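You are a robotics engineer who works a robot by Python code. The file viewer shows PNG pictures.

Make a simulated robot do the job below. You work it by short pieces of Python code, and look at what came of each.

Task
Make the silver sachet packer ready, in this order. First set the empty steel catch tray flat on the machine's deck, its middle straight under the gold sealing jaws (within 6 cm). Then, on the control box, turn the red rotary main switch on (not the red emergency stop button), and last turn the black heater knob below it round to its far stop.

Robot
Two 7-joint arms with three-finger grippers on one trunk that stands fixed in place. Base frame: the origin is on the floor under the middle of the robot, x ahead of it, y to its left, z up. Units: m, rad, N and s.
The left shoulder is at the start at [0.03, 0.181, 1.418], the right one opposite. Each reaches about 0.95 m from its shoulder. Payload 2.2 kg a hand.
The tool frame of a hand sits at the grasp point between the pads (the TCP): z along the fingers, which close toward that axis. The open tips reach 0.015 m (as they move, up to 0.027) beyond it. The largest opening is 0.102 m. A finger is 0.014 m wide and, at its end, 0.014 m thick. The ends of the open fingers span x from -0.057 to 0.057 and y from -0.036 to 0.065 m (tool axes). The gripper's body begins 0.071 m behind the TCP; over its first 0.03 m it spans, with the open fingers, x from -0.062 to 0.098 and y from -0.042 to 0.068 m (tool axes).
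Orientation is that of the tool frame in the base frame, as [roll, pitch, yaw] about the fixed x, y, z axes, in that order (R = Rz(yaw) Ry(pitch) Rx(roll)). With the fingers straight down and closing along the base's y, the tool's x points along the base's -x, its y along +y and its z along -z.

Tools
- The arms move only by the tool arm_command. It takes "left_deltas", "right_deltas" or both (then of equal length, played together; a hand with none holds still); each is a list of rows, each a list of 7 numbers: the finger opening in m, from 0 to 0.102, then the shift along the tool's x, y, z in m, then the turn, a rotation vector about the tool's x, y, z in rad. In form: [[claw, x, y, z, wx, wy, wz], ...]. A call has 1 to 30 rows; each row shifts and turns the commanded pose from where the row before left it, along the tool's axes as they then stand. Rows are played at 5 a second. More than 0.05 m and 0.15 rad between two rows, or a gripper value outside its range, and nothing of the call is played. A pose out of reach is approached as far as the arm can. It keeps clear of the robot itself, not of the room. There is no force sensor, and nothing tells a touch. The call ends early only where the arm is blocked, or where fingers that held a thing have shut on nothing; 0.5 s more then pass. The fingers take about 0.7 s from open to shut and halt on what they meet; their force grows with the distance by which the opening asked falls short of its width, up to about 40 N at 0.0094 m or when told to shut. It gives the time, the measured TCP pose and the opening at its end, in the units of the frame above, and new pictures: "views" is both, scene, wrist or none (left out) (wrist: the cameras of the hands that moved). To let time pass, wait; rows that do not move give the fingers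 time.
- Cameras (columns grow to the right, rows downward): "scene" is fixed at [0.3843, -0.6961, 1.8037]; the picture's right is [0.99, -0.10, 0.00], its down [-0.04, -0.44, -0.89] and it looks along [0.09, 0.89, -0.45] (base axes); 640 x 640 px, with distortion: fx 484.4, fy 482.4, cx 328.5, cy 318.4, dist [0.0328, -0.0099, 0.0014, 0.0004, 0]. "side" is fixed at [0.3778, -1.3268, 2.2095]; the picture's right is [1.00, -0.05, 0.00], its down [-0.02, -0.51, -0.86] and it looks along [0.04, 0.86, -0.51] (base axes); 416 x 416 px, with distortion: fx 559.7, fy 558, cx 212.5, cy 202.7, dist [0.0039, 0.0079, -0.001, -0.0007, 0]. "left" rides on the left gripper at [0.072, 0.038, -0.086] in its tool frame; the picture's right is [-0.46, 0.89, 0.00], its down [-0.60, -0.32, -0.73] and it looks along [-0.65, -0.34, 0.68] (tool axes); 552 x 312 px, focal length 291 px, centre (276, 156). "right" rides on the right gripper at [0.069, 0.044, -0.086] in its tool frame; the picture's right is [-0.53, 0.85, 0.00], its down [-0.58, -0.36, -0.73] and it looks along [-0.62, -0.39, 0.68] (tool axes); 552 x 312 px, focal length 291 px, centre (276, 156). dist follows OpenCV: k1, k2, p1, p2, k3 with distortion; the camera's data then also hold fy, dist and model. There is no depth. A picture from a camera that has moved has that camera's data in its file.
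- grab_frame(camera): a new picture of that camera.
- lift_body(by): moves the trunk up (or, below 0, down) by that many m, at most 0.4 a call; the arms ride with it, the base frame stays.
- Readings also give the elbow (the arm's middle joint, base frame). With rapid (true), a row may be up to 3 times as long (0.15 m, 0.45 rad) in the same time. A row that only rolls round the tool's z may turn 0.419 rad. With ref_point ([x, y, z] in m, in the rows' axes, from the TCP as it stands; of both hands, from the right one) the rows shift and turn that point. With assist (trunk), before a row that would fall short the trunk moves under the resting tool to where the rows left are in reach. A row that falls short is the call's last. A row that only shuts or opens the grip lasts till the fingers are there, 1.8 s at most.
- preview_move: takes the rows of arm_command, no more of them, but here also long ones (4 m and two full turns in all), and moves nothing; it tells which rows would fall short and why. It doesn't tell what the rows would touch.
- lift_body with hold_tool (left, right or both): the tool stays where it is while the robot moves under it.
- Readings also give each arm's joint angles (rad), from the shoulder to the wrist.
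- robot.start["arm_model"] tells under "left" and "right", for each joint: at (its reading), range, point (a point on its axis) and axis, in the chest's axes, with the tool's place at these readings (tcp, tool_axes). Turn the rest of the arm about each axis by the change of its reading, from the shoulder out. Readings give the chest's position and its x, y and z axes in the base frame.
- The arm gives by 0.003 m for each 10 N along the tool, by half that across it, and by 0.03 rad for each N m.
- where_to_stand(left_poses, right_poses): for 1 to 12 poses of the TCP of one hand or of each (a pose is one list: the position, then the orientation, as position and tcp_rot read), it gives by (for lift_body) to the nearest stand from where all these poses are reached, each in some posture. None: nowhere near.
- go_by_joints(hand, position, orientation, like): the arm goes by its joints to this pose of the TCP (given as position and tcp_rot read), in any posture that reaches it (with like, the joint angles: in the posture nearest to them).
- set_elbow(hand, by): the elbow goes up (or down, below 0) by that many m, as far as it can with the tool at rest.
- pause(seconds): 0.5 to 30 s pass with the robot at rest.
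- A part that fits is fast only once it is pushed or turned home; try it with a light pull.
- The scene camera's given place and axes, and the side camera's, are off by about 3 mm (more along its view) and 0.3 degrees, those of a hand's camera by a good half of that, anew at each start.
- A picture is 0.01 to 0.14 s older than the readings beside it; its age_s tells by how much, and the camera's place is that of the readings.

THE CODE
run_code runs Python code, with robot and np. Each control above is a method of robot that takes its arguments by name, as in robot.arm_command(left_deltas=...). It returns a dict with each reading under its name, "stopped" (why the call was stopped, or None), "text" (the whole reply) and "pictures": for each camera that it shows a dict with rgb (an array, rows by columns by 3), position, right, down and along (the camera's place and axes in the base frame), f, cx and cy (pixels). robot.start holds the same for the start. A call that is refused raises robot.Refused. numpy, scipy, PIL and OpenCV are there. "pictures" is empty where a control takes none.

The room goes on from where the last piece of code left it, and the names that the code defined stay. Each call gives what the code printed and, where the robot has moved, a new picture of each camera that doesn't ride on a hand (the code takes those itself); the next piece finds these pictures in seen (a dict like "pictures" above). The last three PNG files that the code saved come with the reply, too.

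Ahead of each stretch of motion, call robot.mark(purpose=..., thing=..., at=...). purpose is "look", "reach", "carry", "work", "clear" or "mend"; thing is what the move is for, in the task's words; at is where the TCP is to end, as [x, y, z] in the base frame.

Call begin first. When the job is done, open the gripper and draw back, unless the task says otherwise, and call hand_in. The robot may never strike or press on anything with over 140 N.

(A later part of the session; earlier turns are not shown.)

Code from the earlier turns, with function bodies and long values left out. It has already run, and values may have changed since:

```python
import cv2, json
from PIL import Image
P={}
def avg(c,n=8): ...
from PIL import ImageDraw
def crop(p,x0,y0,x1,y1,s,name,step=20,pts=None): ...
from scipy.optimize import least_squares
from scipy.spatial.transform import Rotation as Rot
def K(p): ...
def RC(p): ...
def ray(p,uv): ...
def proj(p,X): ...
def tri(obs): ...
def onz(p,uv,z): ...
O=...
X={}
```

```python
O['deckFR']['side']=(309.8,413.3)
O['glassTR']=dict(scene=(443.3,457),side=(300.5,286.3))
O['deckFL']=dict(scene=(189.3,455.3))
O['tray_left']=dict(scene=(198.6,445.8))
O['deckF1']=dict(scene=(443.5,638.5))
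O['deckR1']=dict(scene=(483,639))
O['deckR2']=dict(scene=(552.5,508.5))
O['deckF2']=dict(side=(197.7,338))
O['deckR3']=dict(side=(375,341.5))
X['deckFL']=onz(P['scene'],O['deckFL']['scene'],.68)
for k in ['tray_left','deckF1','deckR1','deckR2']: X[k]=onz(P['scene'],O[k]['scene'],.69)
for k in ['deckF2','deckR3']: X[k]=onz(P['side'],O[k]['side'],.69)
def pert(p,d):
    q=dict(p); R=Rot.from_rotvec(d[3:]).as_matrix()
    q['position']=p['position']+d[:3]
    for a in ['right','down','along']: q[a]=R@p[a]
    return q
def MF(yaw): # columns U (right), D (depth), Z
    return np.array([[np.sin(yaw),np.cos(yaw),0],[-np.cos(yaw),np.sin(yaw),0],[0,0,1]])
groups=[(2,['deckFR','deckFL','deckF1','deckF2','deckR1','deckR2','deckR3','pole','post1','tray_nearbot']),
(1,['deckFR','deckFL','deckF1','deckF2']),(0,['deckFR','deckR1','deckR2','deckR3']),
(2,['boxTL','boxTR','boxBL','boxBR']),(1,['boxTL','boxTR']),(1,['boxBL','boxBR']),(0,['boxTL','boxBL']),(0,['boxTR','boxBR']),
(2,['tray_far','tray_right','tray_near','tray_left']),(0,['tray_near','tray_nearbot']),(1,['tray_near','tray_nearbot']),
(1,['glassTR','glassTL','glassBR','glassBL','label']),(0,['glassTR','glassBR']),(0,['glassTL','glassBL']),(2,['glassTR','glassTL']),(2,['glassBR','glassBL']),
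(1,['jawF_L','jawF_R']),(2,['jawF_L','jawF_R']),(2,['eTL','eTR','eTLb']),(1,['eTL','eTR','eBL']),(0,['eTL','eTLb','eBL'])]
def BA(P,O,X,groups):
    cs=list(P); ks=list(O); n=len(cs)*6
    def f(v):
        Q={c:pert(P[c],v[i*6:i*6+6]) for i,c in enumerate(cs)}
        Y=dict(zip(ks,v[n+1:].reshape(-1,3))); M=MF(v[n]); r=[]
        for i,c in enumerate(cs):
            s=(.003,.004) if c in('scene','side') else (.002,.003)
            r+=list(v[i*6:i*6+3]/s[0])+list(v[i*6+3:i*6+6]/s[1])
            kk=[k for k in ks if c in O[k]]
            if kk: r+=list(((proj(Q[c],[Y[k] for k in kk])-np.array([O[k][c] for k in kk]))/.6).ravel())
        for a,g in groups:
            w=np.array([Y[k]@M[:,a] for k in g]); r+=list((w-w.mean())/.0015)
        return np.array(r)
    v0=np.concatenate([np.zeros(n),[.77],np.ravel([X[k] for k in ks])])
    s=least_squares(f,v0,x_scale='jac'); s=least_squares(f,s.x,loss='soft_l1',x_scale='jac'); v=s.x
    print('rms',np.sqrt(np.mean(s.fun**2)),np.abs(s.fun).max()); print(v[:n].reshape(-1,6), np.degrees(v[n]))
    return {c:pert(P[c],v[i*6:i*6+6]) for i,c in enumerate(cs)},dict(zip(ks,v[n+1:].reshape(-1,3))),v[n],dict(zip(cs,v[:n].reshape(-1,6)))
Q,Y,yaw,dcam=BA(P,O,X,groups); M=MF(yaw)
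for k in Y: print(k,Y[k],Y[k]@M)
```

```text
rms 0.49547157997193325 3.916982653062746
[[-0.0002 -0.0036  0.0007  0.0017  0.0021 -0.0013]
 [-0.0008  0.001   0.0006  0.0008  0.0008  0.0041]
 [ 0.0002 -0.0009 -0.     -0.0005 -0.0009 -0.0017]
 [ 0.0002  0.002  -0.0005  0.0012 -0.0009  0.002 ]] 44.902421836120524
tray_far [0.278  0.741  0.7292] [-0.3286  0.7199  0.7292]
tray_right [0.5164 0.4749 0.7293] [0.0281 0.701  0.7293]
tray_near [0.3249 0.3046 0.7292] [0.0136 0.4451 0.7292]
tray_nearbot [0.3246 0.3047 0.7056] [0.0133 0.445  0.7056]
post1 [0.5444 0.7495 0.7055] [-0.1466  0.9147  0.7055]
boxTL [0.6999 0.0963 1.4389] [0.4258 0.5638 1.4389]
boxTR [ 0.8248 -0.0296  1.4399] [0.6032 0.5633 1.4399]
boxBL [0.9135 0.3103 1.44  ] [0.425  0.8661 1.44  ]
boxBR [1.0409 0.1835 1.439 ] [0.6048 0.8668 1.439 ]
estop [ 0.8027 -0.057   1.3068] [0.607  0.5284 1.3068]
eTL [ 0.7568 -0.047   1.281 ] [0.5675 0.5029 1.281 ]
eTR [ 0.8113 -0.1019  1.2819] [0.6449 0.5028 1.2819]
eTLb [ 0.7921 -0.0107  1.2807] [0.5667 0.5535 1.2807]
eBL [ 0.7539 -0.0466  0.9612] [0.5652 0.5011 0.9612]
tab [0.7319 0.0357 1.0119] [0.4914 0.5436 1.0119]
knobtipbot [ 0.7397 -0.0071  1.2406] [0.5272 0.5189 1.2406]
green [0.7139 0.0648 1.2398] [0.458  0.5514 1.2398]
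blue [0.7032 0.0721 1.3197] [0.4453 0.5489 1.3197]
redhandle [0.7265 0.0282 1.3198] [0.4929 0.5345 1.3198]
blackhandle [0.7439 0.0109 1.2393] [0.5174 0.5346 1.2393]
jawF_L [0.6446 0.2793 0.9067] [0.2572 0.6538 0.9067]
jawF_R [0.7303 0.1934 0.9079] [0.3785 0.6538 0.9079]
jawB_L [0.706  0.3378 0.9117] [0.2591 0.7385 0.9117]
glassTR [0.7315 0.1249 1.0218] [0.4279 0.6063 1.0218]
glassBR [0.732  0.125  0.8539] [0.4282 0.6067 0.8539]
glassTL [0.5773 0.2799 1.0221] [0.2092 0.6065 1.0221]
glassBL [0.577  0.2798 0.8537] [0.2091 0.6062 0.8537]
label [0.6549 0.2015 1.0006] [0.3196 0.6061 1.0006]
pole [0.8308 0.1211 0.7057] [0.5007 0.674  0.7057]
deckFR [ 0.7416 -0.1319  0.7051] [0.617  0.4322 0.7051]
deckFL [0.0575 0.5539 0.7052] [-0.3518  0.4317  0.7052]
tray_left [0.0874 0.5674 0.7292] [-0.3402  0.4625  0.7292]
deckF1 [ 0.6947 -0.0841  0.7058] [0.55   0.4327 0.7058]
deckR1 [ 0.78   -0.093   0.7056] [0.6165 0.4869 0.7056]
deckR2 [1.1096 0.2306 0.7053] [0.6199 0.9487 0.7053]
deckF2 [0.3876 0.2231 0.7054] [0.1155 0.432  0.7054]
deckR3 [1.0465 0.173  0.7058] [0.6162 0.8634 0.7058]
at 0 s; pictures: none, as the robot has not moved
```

```python
def B(u,d,z): return M@np.array([u,d,z],float)
for uv in [(460,544.3),(469.8,550.3),(473.3,544)]: print('pole',onz(Q['scene'],uv,.7055)@M)
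for uv in [(314.3,350.3),(320.4,353.7),(323.8,350)]: print('pole side',onz(Q['side'],uv,.7055)@M)
print('tube top',tri([(Q['scene'],(430.3,338.7)),(Q['left'],(359,106.3))])[0]@M)
# rectified top view of the deck
def topview(p,z,u0,u1,d0,d1,s=1000):
    us=np.arange(u0,u1,1/s); ds=np.arange(d1,d0,-1/s); UU,DD=np.meshgrid(us,ds)
    pts=np.stack([UU.ravel(),DD.ravel(),np.full(UU.size,z)],1)@M.T
    uv=proj(p,pts).reshape(UU.shape+(2,)).astype(np.float32)
    im=Image.fromarray(cv2.remap(p['rgb'],uv[...,0],uv[...,1],cv2.INTER_CUBIC)); d=ImageDraw.Draw(im)
    for u in np.arange(np.ceil(u0*10)/10,u1,.1):
        for dd in np.arange(np.ceil(d0*10)/10,d1,.1):
            x=(u-u0)*s;y=(d1-dd)*s; d.ellipse([x-1,y-1,x+1,y+1],fill=(255,0,0)); d.text((x+2,y),f'{u:.1f},{dd:.1f}',fill=(255,255,0))
    return im
topview(Q['scene'],.7055,-.4,.7,.38,1.1).save('a.png')
crop(P['side'],0,0,260,260,4,'b.png')
crop(P['left'],290,0,400,100,9,'c.png',10)
Uh,Dh,Zh=M.T
R_tray=np.array([Uh,-Dh,-Zh]).T
def eul(R): return Rot.from_matrix(R).as_euler('xyz')
def pose(p,R): return [float(a) for a in list(p)+list(eul(R))]
def Rknob(a): # tool z along depth; a = clockwise roll as seen from the front, 0: single finger on the right
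    return np.array([Zh,Uh,Dh]).T@Rot.from_rotvec([0,0,a]).as_matrix()
print(np.linalg.det(Rknob(0)),np.linalg.det(R_tray))
L=[pose(B(-.163,.454,.73),R_tray),pose(B(-.163,.454,.83),R_tray),pose(B(.28,.55,.73),R_tray),pose(B(.28,.55,.8),R_tray)]
Rr=[pose(B(.493,.535,1.32),Rknob(a)) for a in (0,1.57,3.14)]+[pose(B(.517,.535,1.24),Rknob(a)) for a in (0,1.57,3.14)]+[pose(B(.493,.43,1.32),Rknob(0))]
print(robot.where_to_stand(left_poses=L)['text'])
print(robot.where_to_stand(right_poses=Rr)['text'])
```

```text
pole [0.4742 0.6745 0.7055]
pole [0.5014 0.674  0.7055]
pole [0.5004 0.6974 0.7055]
pole side [0.4731 0.674  0.7055]
pole side [0.4988 0.6748 0.7055]
pole side [0.4978 0.6987 0.7055]
tube top [0.3197 0.7007 1.2542]
1.0 1.0
code8:27: UserWarning: Gimbal lock detected. Setting third angle to zero since it is not possible to uniquely determine all angles.
  Rr=[pose(B(.493,.535,1.32),Rknob(a)) for a in (0,1.57,3.14)]+[pose(B(.517,.535,1.24),Rknob(a)) for a in (0,1.57,3.14)]+[pose(B(.493,.43,1.32),Rknob(0))]
by: -0.3
by: 0.0
at 0 s; pictures: scene, side, a.png, b.png, c.png
```

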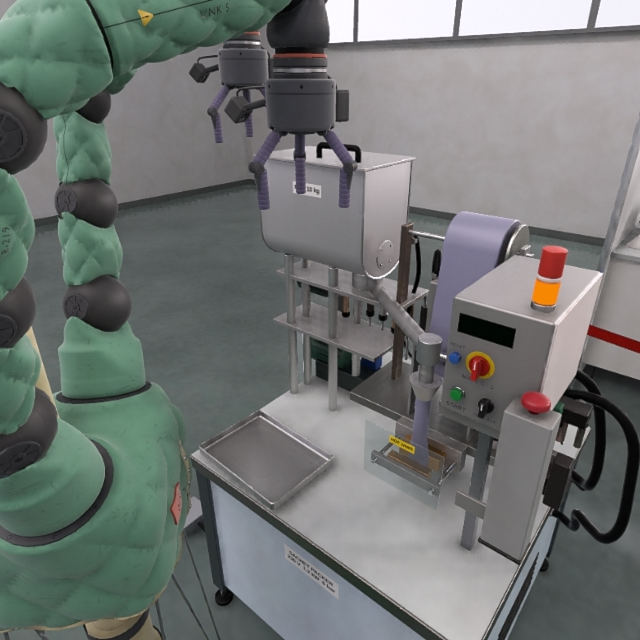

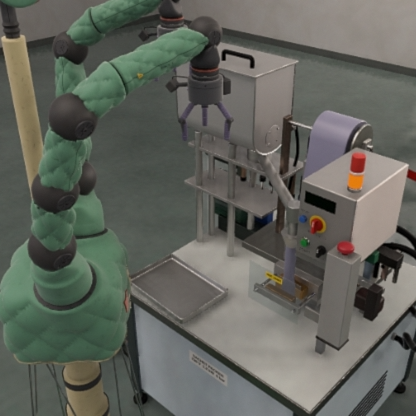

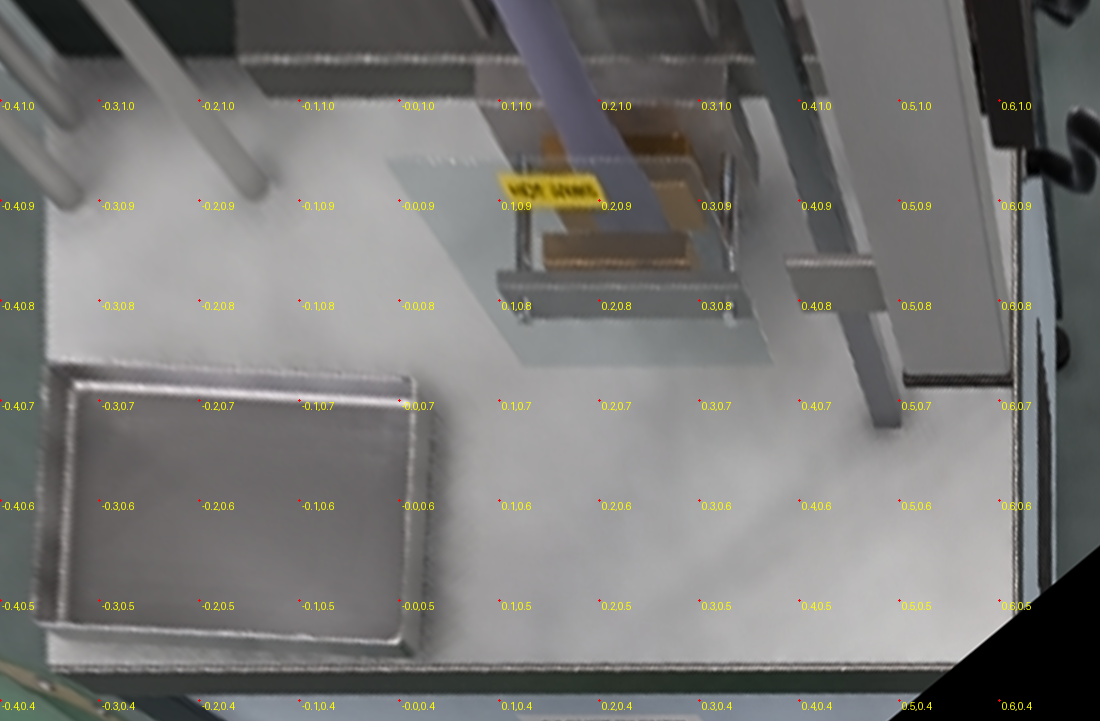

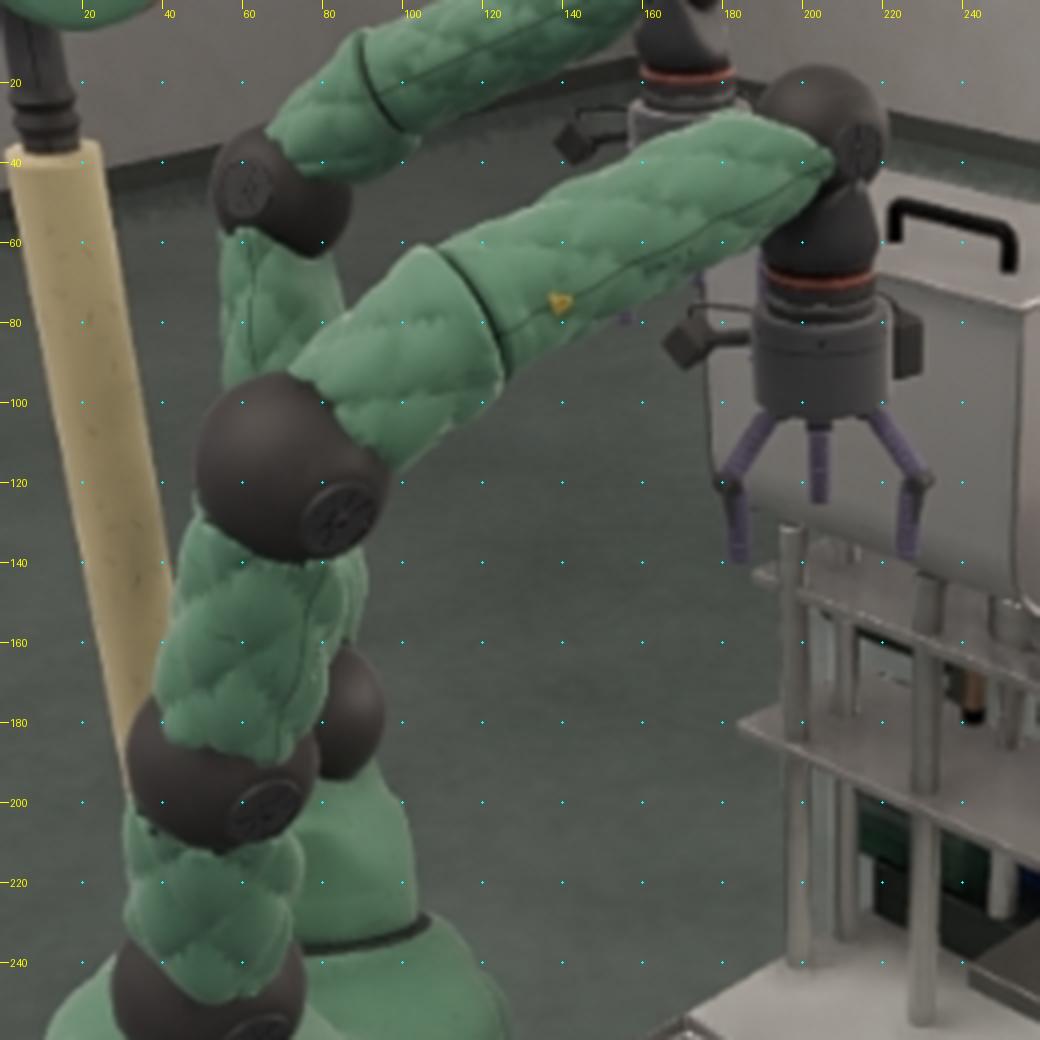

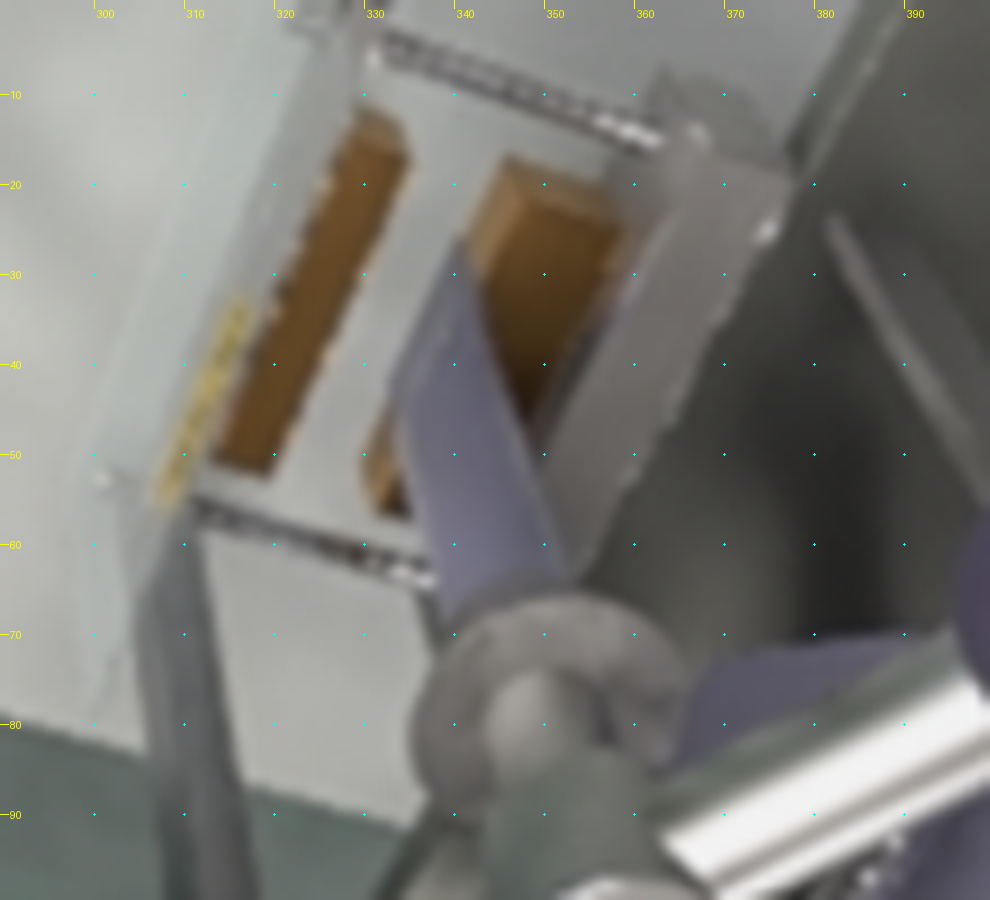

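```python
import warnings; warnings.filterwarnings('ignore')
AM=robot.start['arm_model']; S=robot.start
def fk(h,q,chest):
    m=AM[h]; R=np.eye(3); t=np.zeros(3); pts=[]
    for i in range(7):
        p=np.array(m['point'][i]); a=np.array(m['axis'][i]); pts.append(R@p+t+chest)
        Ri=Rot.from_rotvec(a/np.linalg.norm(a)*(q[i]-m['at'][i])).as_matrix()
        t=t+R@(p-Ri@p); R=R@Ri
    return R@np.array(m['tcp'])+t+chest, R@np.array(m['tool_axes']).T, np.array(pts)
def ik(h,p,R,q0,chest):
    lo,hi=np.array(AM[h]['range']).T; q0=np.clip(q0,lo+1e-3,hi-1e-3)
    def f(q):
        a,b,_=fk(h,q,chest); return np.concatenate([(a-p)*100,Rot.from_matrix(R.T@b).as_rotvec()*30,(q-q0)*.3])
    s=least_squares(f,q0,bounds=(lo,hi)); return s.x,np.linalg.norm(s.fun[:6])
def interp(p0,R0,p1,R1,s,rv=None):
    rv=Rot.from_matrix(R0.T@R1).as_rotvec() if rv is None else rv
    return p0+(p1-p0)*s,R0@Rot.from_rotvec(rv*s).as_matrix()
def cur(h,r): return np.array(r[h+'_position']),Rot.from_euler('xyz',r[h+'_tcp_rot']).as_matrix()
for by in (-.4,):
    ch=np.array(S['chest position'])+[0,0,by]
    for h,W in (('left',[(B(-.163,.454,.83),R_tray),(B(-.163,.454,.738),R_tray),(B(.28,.55,.78),R_tray),(B(.28,.55,.738),R_tray),(B(.2,.45,.9),R_tray)]),
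                ('right',[(B(.493,.42,1.32),Rknob(0)),(B(.493,.53,1.32),Rknob(0)),(B(.493,.53,1.32),Rknob(1.57))]),
                ('right',[(B(.493,.42,1.32),Rknob(3.1416)),(B(.493,.53,1.32),Rknob(3.1416)),(B(.493,.53,1.32),Rknob(4.71))])):
        p,R=cur(h,S); p=p+[0,0,by]; q=np.array(S[h+'_joint angles'])
        for p1,R1 in W:
            for s in np.linspace(.1,1,10):
                q,e=ik(h,*interp(p,R,p1,R1,s),q,ch)
            p,R=p1,R1; print(h,p1@M,q,round(e,3),'elbow',fk(h,q,ch)[2][3]@M)
```

```text
left [-0.163  0.454  0.83 ] [ 0.9051 -0.2518  0.4578  2.2087 -0.4654  0.4944  1.8361] 0.002 elbow [-0.1974  0.2624  1.3466]
left [-0.163  0.454  0.738] [ 0.9679 -0.1302  0.7151  2.0483 -0.7456  0.2927  2.0823] 0.001 elbow [-0.2024  0.3311  1.2893]
left [0.28 0.55 0.78] [ 0.0213  0.5475  0.5852  1.2067 -0.4712  0.8538  2.6558] 0.001 elbow [0.038  0.4027 1.21  ]
left [0.28  0.55  0.738] [ 0.047   0.6135  0.6084  1.1771 -0.5007  0.7928  2.6721] 0.0 elbow [0.0479 0.4117 1.1853]
left [0.2  0.45 0.9 ] [-0.0981  0.039   0.6417  1.6429 -0.4471  0.9065  2.7472] 0.0 elbow [-0.0644  0.3221  1.3145]
right [0.493 0.42  1.32 ] [-0.157   0.1294  0.1831  1.5377  1.5472  0.5748  1.1832] 0.004 elbow [ 0.304  -0.098   1.3561]
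right [0.493 0.53  1.32 ] [-0.2655  0.4264  0.1207  1.2604  1.4919  0.472   1.279 ] 0.001 elbow [ 0.329  -0.0049  1.3296]
right [0.493 0.53  1.32 ] [-0.2654  0.4969 -0.0276  1.3495  1.514   0.4714  2.8242] 0.002 elbow [ 0.3302 -0.0054  1.3332]
right [0.493 0.42  1.32 ] [-0.1571 -0.0658  0.593   1.2575  1.4466  0.5795 -1.8384] 0.006 elbow [ 0.2967 -0.095   1.3346]
right [0.493 0.53  1.32 ] [-0.2655  0.2713  0.4768  1.0053  1.3876  0.4791 -1.7453] 0.001 elbow [ 0.3235 -0.0019  1.3117]
right [0.493 0.53  1.32 ] [-0.2656  0.3897  0.2005  1.2088  1.4754  0.4727 -0.2756] 0.002 elbow [ 0.3281 -0.0045  1.3267]
at 0 s; pictures: none, as the robot has not moved
```

```python
tray_yaw=np.arctan2(*((Y['tray_near']-Y['tray_left'])@M)[[1,0]]); print(np.degrees(tray_yaw))
def Rz(a): return Rot.from_rotvec([0,0,a]).as_matrix()
Rg=Rz(tray_yaw)@R_tray
pg=(Y['tray_near']+Y['tray_left'])/2; pg[2]=.738
def lst(p): return [round(float(a),4) for a in p]
robot.mark(purpose='reach',thing='steel catch tray',at=lst(pg))
r=robot.lift_body(by=-.4); print(r['text'])
CMD={h:cur(h,r) for h in ('left','right')}
def ease(n): 
    t=np.linspace(0,1,n+1)[1:]; return .35*t+.65*(3*t**2-2*t**3)
def rows_from(h,poses,grips):
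    p,R=CMD[h]; rows=[]
    for (p1,R1),g in zip(poses,np.broadcast_to(grips,len(poses))):
        rows.append([float(g)]+[float(a) for a in R.T@(p1-p)]+[float(a) for a in Rot.from_matrix(R.T@R1).as_rotvec()]); p,R=p1,R1
    return rows
def line(h,p1,R1,n,rv=None): return [interp(*CMD[h],p1,R1,s,rv) for s in ease(n)]
def prev(h,poses,grips):
    rows=rows_from(h,poses,grips); a=np.array(rows)
    print('max step',np.linalg.norm(a[:,1:4],axis=1).max().round(4),np.linalg.norm(a[:,4:],axis=1).max().round(3))
    print(robot.preview_move(**{h+'_deltas':rows})['text'])
def go(h,poses,grips,views='both'):
    global r
    r=robot.arm_command(**{h+'_deltas':rows_from(h,poses,grips)},views=views); CMD[h]=poses[-1]
    p,R=cur(h,r)
    print('t',r['time_s'],'stopped',r['stopped'],'pos(UDZ)',p@M,'err',(p-CMD[h][0])@M,'rot err(tool)',Rot.from_matrix(CMD[h][1].T@R).as_rotvec(),'grip',r[h+'_grip_width'],'q',r[h+'_joint angles'])
    if r['stopped']: print(r['text'])
    return r
ph=pg+[0,0,.085]
path=line('left',ph,Rg,22); prev('left',path,np.linspace(.1,.05,22))
```

```text
-2.803272118752353
time_s: 5.4
left_position: [0.3331, 0.2543, 1.3179]
left_tcp_rot: [-3.141, -0.001, 3.141]
left_grip_width: 0.0999
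left_joint angles: [-0.36, 0.014, -0.208, 1.45, -0.358, 1.986, 0.23]
left_elbow: [0.0342, 0.3098, 1.3761]
right_position: [0.4152, -0.0633, 1.2726]
right_tcp_rot: [-3.14, -0.002, -3.141]
right_grip_width: 0.0995
right_joint angles: [-0.627, 0.271, -0.044, 1.278, -0.291, 1.838, 0.578]
right_elbow: [0.1344, -0.231, 1.3783]
trunk travel left (down, up): [-0.102, 0.438]
chest position: [0.0022, 0.001, 1.0179]
chest axes: [[1.0, 0.0, -0.002], [0.0, 1.0, -0.0006], [0.002, 0.0006, 1.0]]
max step 0.0326 0.139
every row is in reach
at 5 s; pictures: scene, side
```

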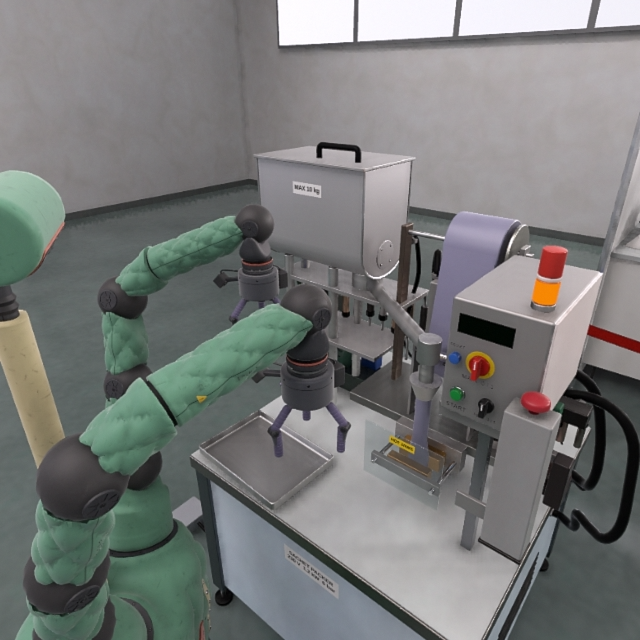

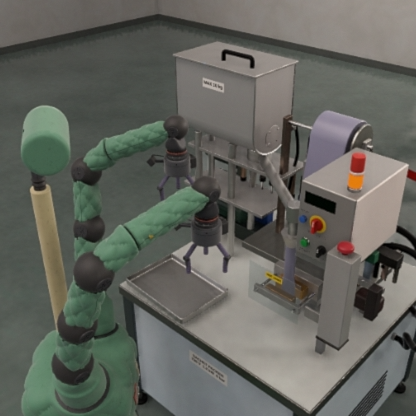

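```python
P['left1']=avg('left'); P['right1']=avg('right'); side1=avg('side')
crop(P['left1'],0,0,552,312,2.4,'a.png'); crop(P['right1'],0,0,552,312,2.4,'b.png'); crop(side1,110,230,240,340,8,'c.png',10)
```

```text
at 5 s; pictures: a.png, b.png, c.png
```

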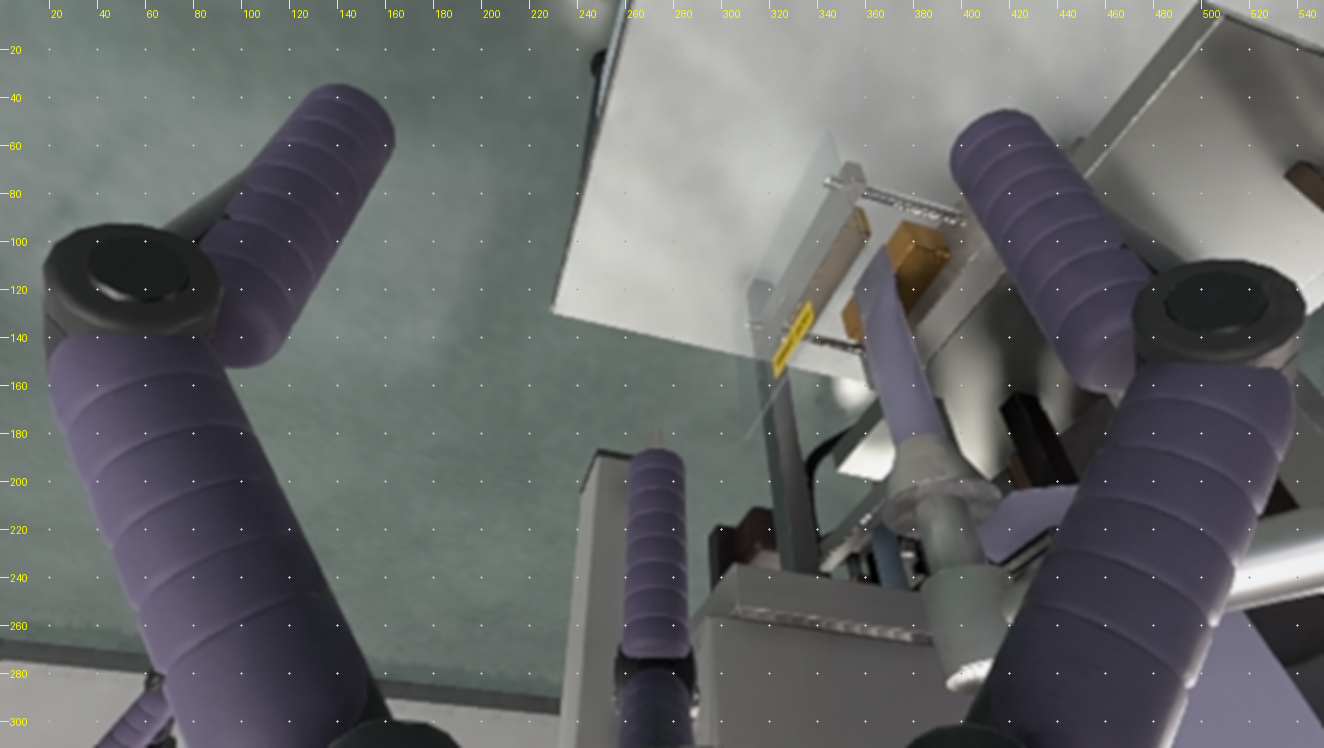

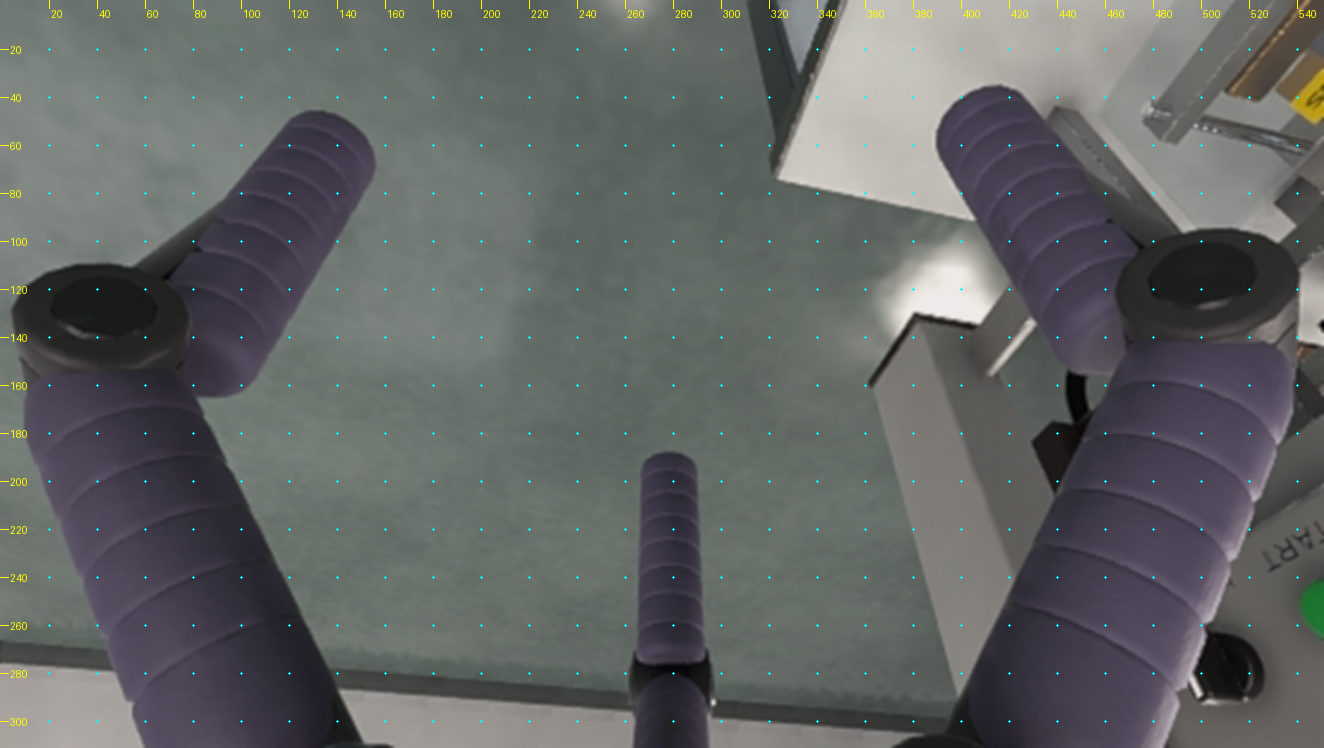

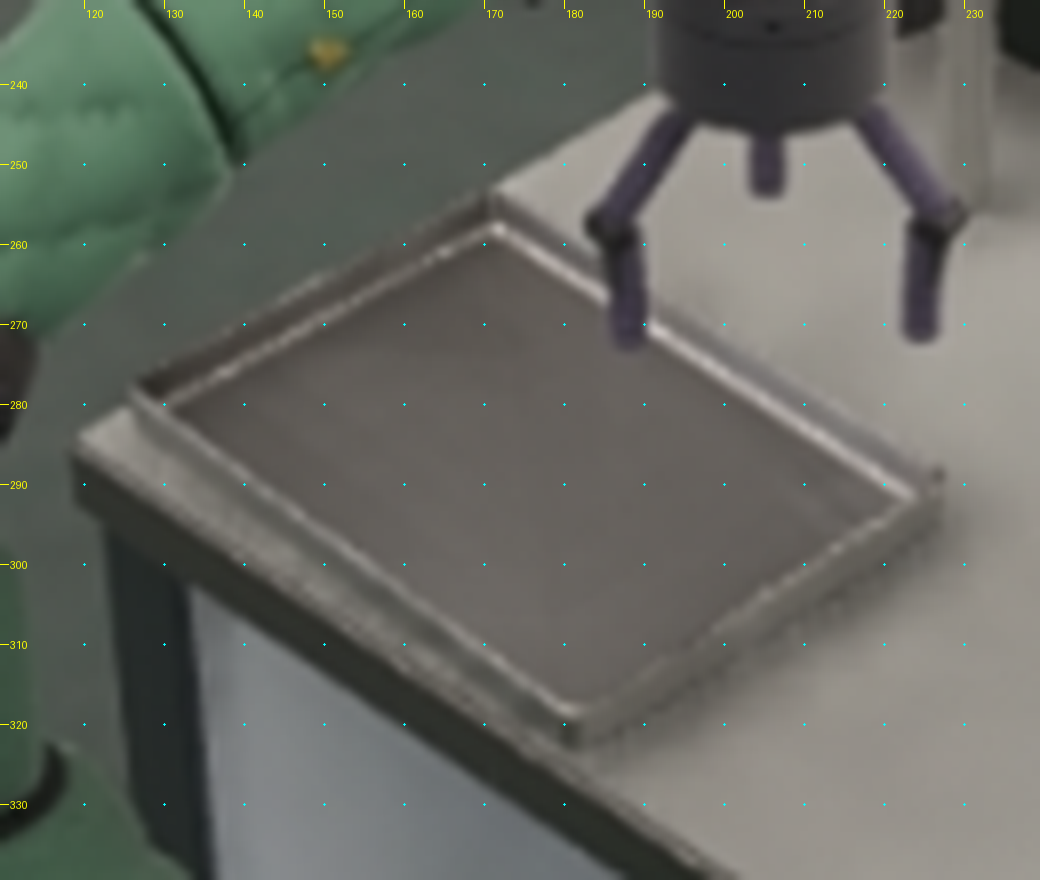

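```python
O['deckFR'].update(left1=(229.3,129.7),right1=(321.3,73.8))
O['eBL'].update(left1=(248.7,186.7),right1=(380.3,129.8))
O['label'].update(left1=(330,140.5))
O['glassBL'].update(left1=(344.5,52.5)); O['glassBR'].update(right1=(456.5,45)); O['glassTR'].update(left1=(310,182.5))
O['poleL']=dict(scene=(460,544.3),side=(314.3,350.3),right1=(438.5,43),left1=(312,115)); X['poleL']=B(.474,.674,.7055)
O['tray_left']['side']=(125.8,278); O['deckFL']['side']=(117.8,285.3)
groups[0][1].append('poleL')
X.update(Y)
Q,Y,yaw,dcam=BA(P,O,X,groups); M=MF(yaw); Uh,Dh,Zh=M.T
for k in Y: print(k,Y[k]@M)
R_tray=np.array([Uh,-Dh,-Zh]).T
tray_yaw=np.arctan2(*((Y['tray_near']-Y['tray_left'])@M)[[1,0]]); Rg=Rz(tray_yaw)@R_tray
pg=(Y['tray_near']+Y['tray_left'])/2; pg[2]+=.009
ph=pg+[0,0,.075]
robot.mark(purpose='reach',thing='steel catch tray',at=lst(pg))
go('left',line('left',ph,Rg,22),np.linspace(.1,.05,22))
P['left2']=avg('left'); crop(P['left2'],0,0,552,312,2.4,'a.png',pts=proj(P['left2'],[Y[k] for k in ['tray_left','tray_far','deckFL']]+[(Y['tray_near']*(1-s)+Y['tray_left']*s) for s in (.4,.5,.6,.7)]))
```

```text
rms 0.5565750273399976 3.866198407415785
[[-0.0003 -0.0047  0.0002  0.0004  0.0025 -0.0024]
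 [-0.0007  0.0002  0.0006 -0.0001  0.0017  0.0028]
 [ 0.0001 -0.0006 -0.0007 -0.0005 -0.0005 -0.0018]
 [ 0.      0.0016 -0.0012  0.0007 -0.0006  0.0018]
 [-0.0011 -0.0003  0.0003 -0.0001  0.001  -0.0009]
 [ 0.0016  0.0008  0.0013  0.0001 -0.0019  0.0011]] 44.94815995801444
tray_far [-0.3225  0.7167  0.7301]
tray_right [0.0332 0.6972 0.7302]
tray_near [0.0178 0.4423 0.7301]
tray_nearbot [0.0174 0.4422 0.7062]
post1 [-0.1407  0.9108  0.706 ]
boxTL [0.4276 0.564  1.4366]
boxTR [0.6052 0.5635 1.4375]
boxBL [0.4271 0.8673 1.4374]
boxBR [0.6072 0.8679 1.4363]
estop [0.609  0.5282 1.3042]
eTL [0.5693 0.5026 1.2785]
eTR [0.6469 0.5024 1.2793]
eTLb [0.5686 0.5535 1.2782]
eBL [0.567  0.5008 0.956 ]
tab [0.4931 0.5436 1.0083]
knobtipbot [0.5289 0.5188 1.2379]
green [0.4598 0.5515 1.2369]
blue [0.447  0.5491 1.3171]
redhandle [0.4947 0.5345 1.3173]
blackhandle [0.5192 0.5346 1.2365]
jawF_L [0.2585 0.6545 0.9026]
jawF_R [0.3801 0.6544 0.9037]
jawB_L [0.2605 0.7396 0.9072]
glassTR [0.4292 0.6077 1.0177]
glassBR [0.4289 0.6084 0.8482]
glassTL [0.2101 0.6079 1.0179]
glassBL [0.21   0.6078 0.8485]
label [0.3207 0.6073 0.9961]
pole [0.5043 0.6699 0.7062]
deckFR [0.6186 0.4308 0.7046]
deckFL [-0.3468  0.4291  0.7055]
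tray_left [-0.334   0.4606  0.7302]
deckF1 [0.5528 0.4298 0.706 ]
deckR1 [0.6193 0.4831 0.7061]
deckR2 [0.623  0.943  0.7058]
deckF2 [0.1192 0.4296 0.7059]
deckR3 [0.6194 0.8589 0.7062]
poleL [0.4793 0.6669 0.7085]
t 11.5 stopped None pos(UDZ) [-0.1589  0.4506  0.814 ] err [-0.0008 -0.0009 -0.0001] rot err(tool) [-0.0036  0.003  -0.0043] grip 0.047 q [0.908, -0.194, 0.417, 2.251, -0.51, 0.44, 1.84]
at 12 s; pictures: scene, side, a.png
```

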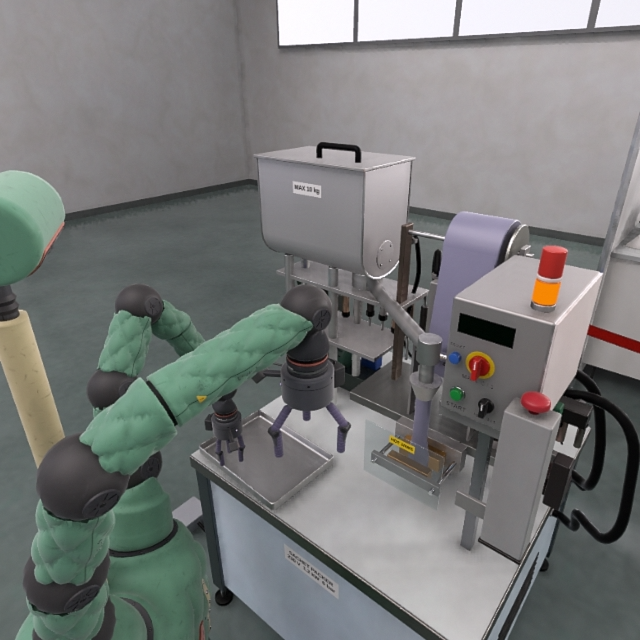

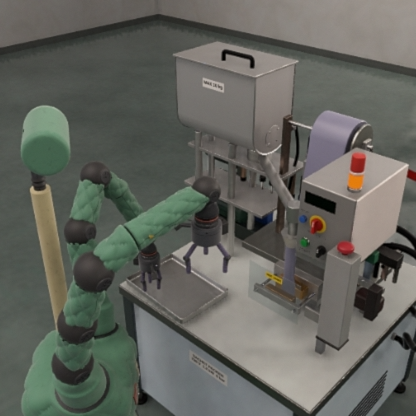

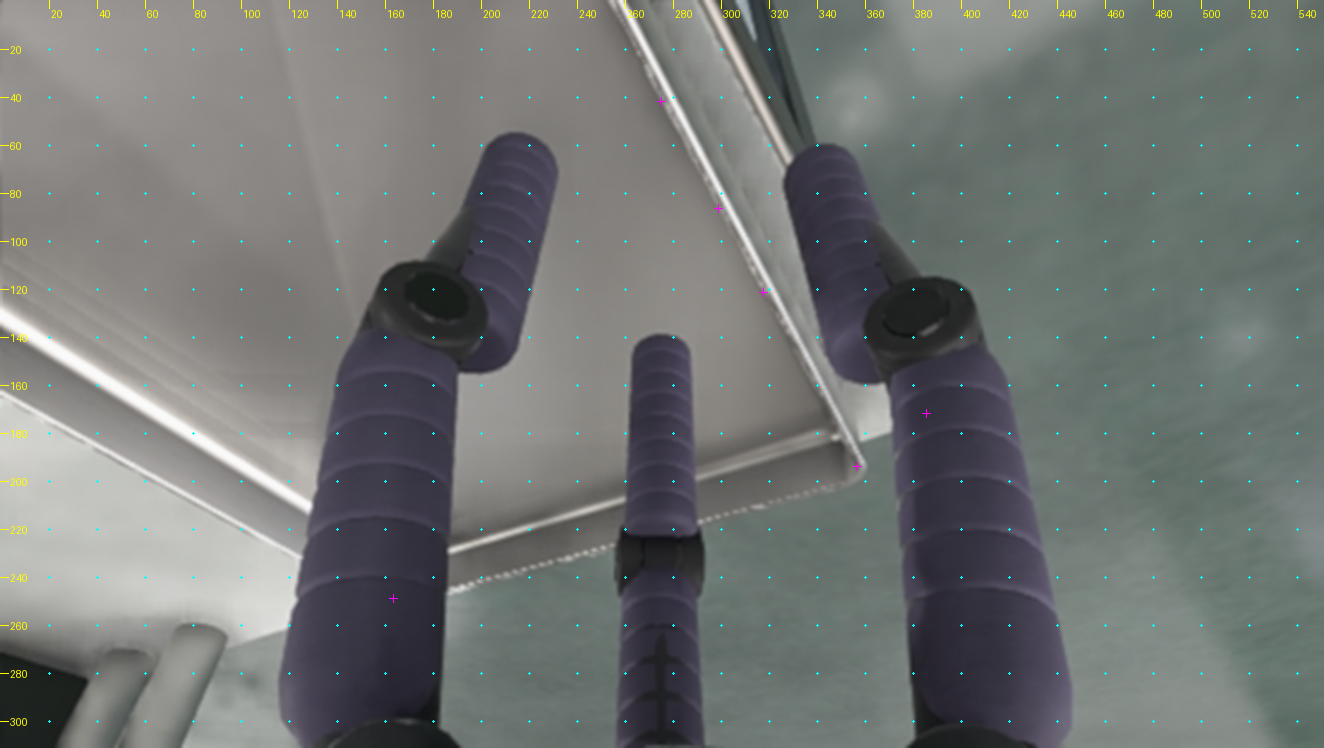

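```python
E=[('left2','F',[(256,0),(300,83),(320,121),(357,190)]),('left2','L',[(187,246),(255,226.5),(291,217),(350,201)]),('left2','B',[(0,163),(125,231)]),
('scene','F',[(204.5,450.8),(234.5,474.5),(267.8,501.2)]),('scene','L',[(204.5,443.2),(252.8,412.5)]),('scene','B',[(262.8,410.8),(329.5,452.8)]),('scene','R',[(279.5,498.2),(329.5,458.8)])]
Q['left2']=P['left2']
def trayres(v,E,Q):
    cu,cd,a,hl,hw,z=v; out=[]
    for c,e,pts in E:
        for uv in pts:
            w=Rz(-a)@(onz(Q[c],uv,z)@M-[cu,cd,z])
            out.append({'F':w[1]+hw,'B':w[1]-hw,'L':w[0]+hl,'R':w[0]-hl}[e]*1000)
    return out
s=least_squares(trayres,[-.15,.58,-.05,.178,.128,.73],args=(E,Q)); print(s.x,s.fun.round(1)); TR=s.x
sc=dict(Q['scene']); sc['rgb']=avg('scene')['rgb']
p,R=cur('left',r)
def tips(p,R,g,ext): return [p+R@np.array([(g/2+.007)*np.cos(a),(g/2+.007)*np.sin(a),ext]) for a in np.radians([90,-30,210])]
crop(sc,190,395,280,485,11,'a.png',10,pts=proj(sc,tips(p,R,.047,.0265)))
crop(P['left2'],170,0,420,220,4.5,'b.png',10,pts=proj(P['left2'],tips(p,R,.047,.0265)))
```

```text
[-0.1458  0.5746 -0.0517  0.1785  0.1283  0.7372] [ 1.5  1.5  1.6  1.2 -2.6 -0.8 -1.5 -1.8  0.2 -1.2 -1.1 -1.7 -2.9  7.  -0.4  1.1 -0.2 -0.   0. ]
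at 12 s; pictures: a.png, b.png
```

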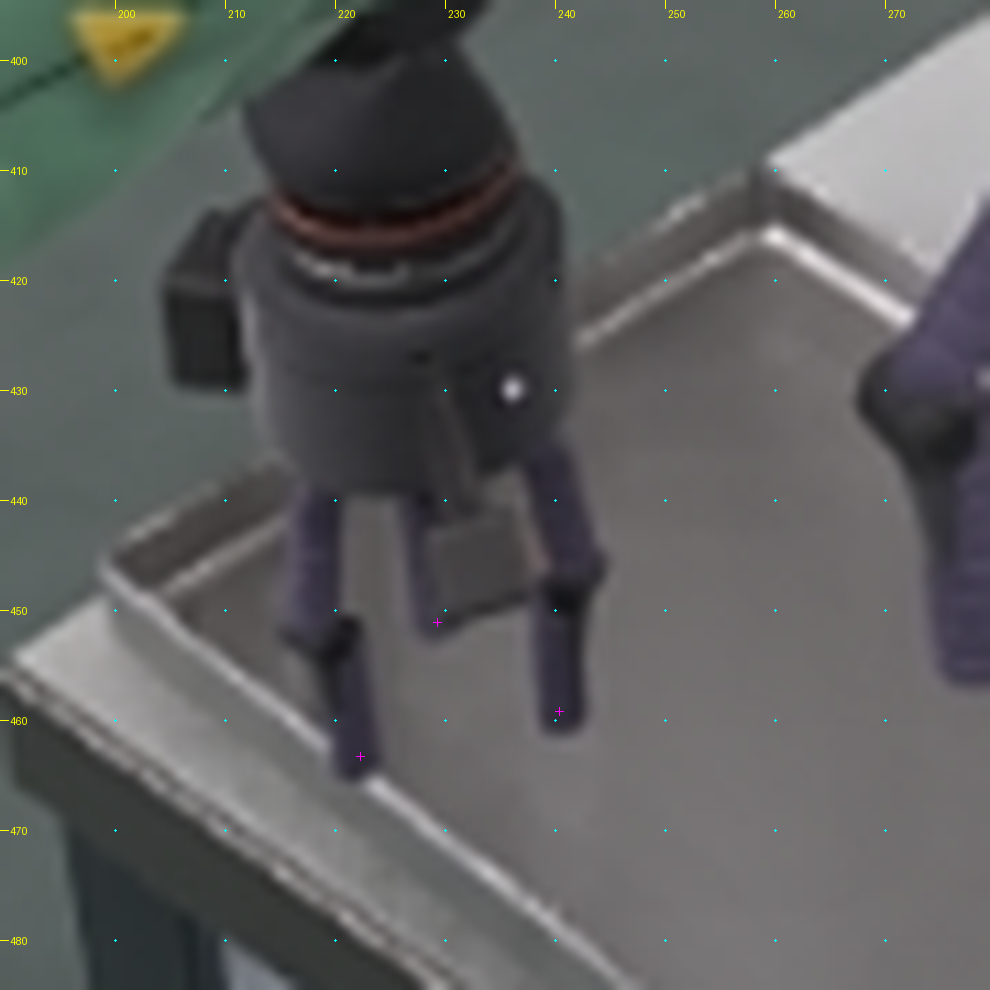

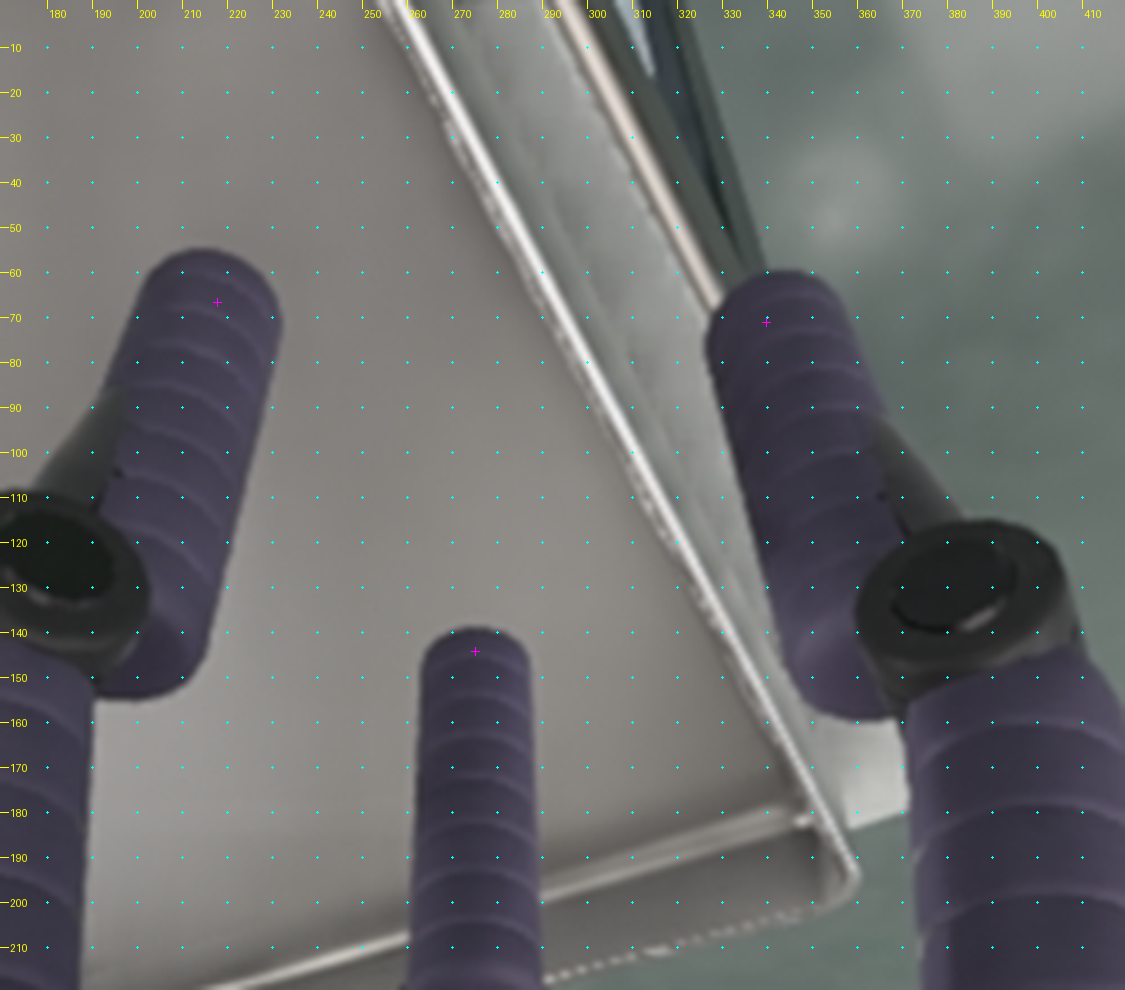

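```python
p1=B(-.1545,.4515,.752)
go('left',line('left',p1,Rg,6),np.linspace(.046,.036,6))
P['left3']=avg('left'); Q['left3']=P['left3']
def traypts(v,n=6):
    cu,cd,a,hl,hw,z=v; out=[]
    for s in np.linspace(-1,1,n+1):
        for w in ([s*hl,-hw,0],[s*hl,hw,0],[-hl,s*hw,0],[hl,s*hw,0]): out.append(M@(Rz(a)@np.array(w)+[cu,cd,z]))
    return np.array(out)
crop(P['left3'],0,0,552,312,2.4,'a.png',pts=proj(P['left3'],traypts(TR,10)))
```

```text
t 13.2 stopped None pos(UDZ) [-0.1553  0.4493  0.7506] err [-0.0008 -0.0022 -0.0014] rot err(tool) [-0.0066 -0.002  -0.0033] grip 0.0338 q [0.939, -0.122, 0.62, 2.135, -0.749, 0.305, 2.065]
at 13 s; pictures: scene, side, a.png
```

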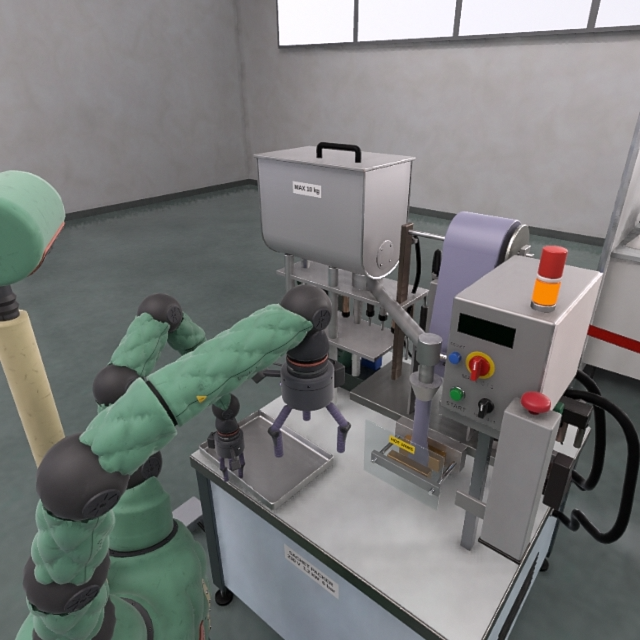

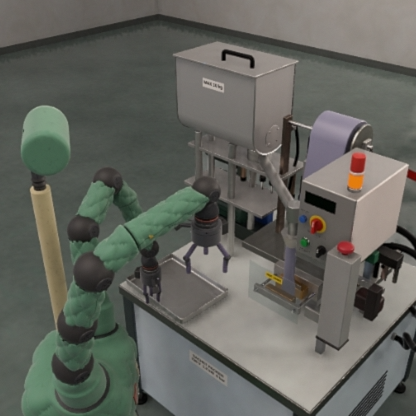

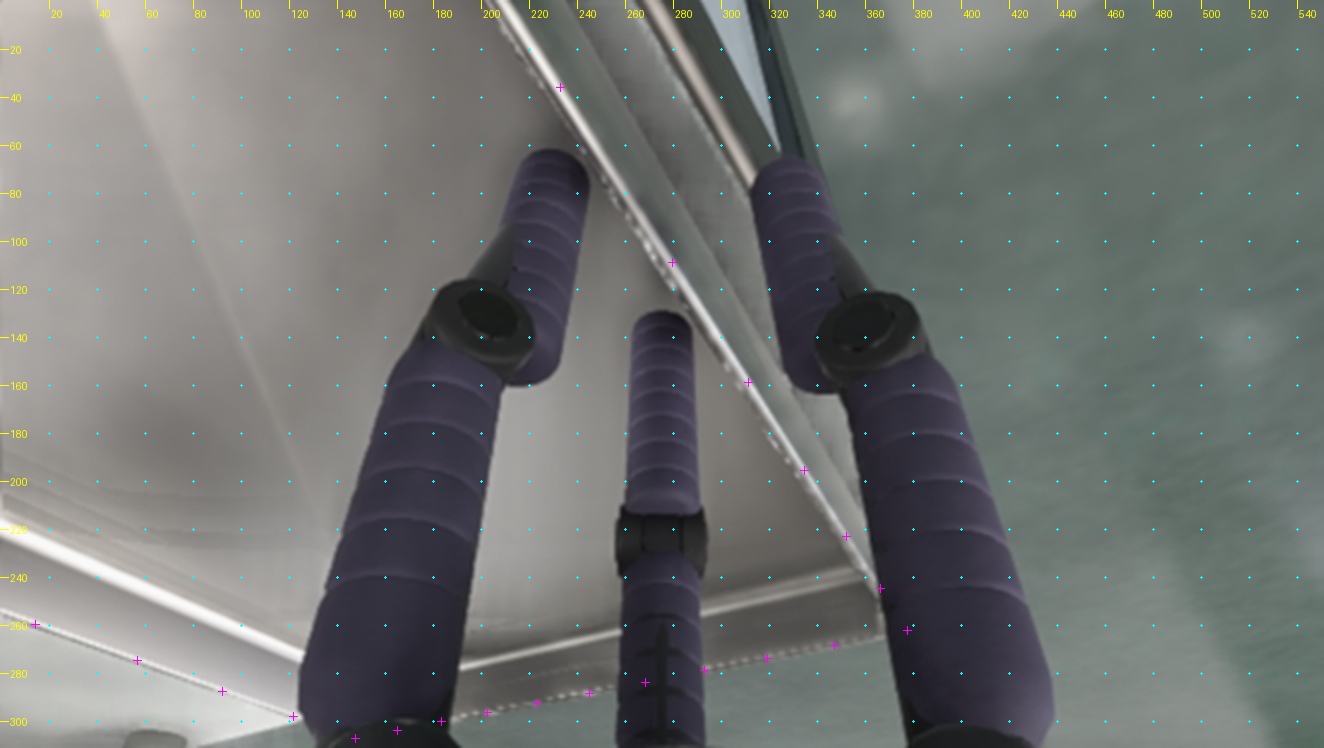

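```python
def ridge(p,uv0,uv1,n=12,w=4):
    g=p['rgb'].astype(np.float32).mean(2); uv0=np.array(uv0,float);uv1=np.array(uv1,float); d=(uv1-uv0)/np.linalg.norm(uv1-uv0); nn=np.array([-d[1],d[0]])
    from scipy.ndimage import map_coordinates as mc
    out=[]; ts=np.arange(-w,w,.1)
    for s in np.linspace(0,1,n):
        c=uv0+(uv1-uv0)*s
        pr=sum(mc(g,[(c+k*d)[1]+ts*nn[1],(c+k*d)[0]+ts*nn[0]],order=3) for k in range(-4,5))
        out.append(tuple(c+nn*ts[np.argmax(pr)]))
    return out
E2=[('left2','F',ridge(P['left2'],(260,8),(340,160),4)),('left2','L',ridge(P['left2'],(192,244.5),(250,228),3)+ridge(P['left2'],(297,215.5),(345,202.5),2)),('left2','B',ridge(P['left2'],(8,167),(118,227),4)),
('left3','F',ridge(P['left3'],(215,8),(350,220),4)),('left3','L',ridge(P['left3'],(197,297),(250,287),3)+ridge(P['left3'],(300,277),(355,267),2)),('left3','B',ridge(P['left3'],(8,257),(116,296),4))]
for EE in (E2,E2+E[3:]):
    s=least_squares(lambda v:trayres(v,EE,Q)+[(v[3]-.178)*100],TR,loss='soft_l1'); print(s.x,s.fun.round(1))
TR=s.x
# floor fillet of the tray, and deck's left edge
E3=[('left2','L',ridge(P['left2'],(192,228),(252,209),3)),('left2','B',ridge(P['left2'],(8,135),(120,206),3,6)),('left3','L',ridge(P['left3'],(197,276),(250,264),3)),('left3','B',ridge(P['left3'],(8,221),(116,269),3,6))]
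s=least_squares(lambda v:trayres(v,E3,Q)+[(v[3]-.178)*100,(v[4]-.128)*100],TR); print(s.x,s.fun.round(1))
p,R=cur('left',r)
crop(P['left3'],170,0,420,220,4.5,'b.png',10,pts=proj(P['left3'],tips(p,R,.034,.027)))
sc['rgb']=avg('scene')['rgb']; crop(sc,195,420,285,510,11,'a.png',10,pts=proj(sc,tips(p,R,.034,.027)))
```

```text
[-0.1499  0.5762 -0.0536  0.178   0.1292  0.7362] [ 0.   0.1  0.  -0.2 -1.1  0.5  0.6  0.4  0.3  0.2  0.1  0.2  0.6  0.2  0.3 -0.2 -0.3  2.6 -2.9 -2.1  2.8 -2.2 -0.8 -0.9 -1.   8.8  0. ]
[-0.1471  0.5752 -0.0557  0.1795  0.1288  0.7368] [ 0.5  0.5  0.4  0.1 -1.8 -0.1  0.1  0.  -0.   0.6  0.4  0.4  0.8  0.7  0.7  0.1 -0.2  2.4 -2.9 -2.1  2.9 -2.  -1.1 -1.2 -1.4  8.2 -1.3 -1.3 -2.   9.4  1.2
 -0.2 -0.2  0.4 -0.4  0.2]
[-0.1473  0.5717 -0.0535  0.178   0.128   0.7144] [ 0.1  0.3  0.1 -0.1  0.1  0.4 -0.2 -0.1 -0.2  0.   0.  -0.5 -0.  -0. ]
at 13 s; pictures: b.png, a.png
```

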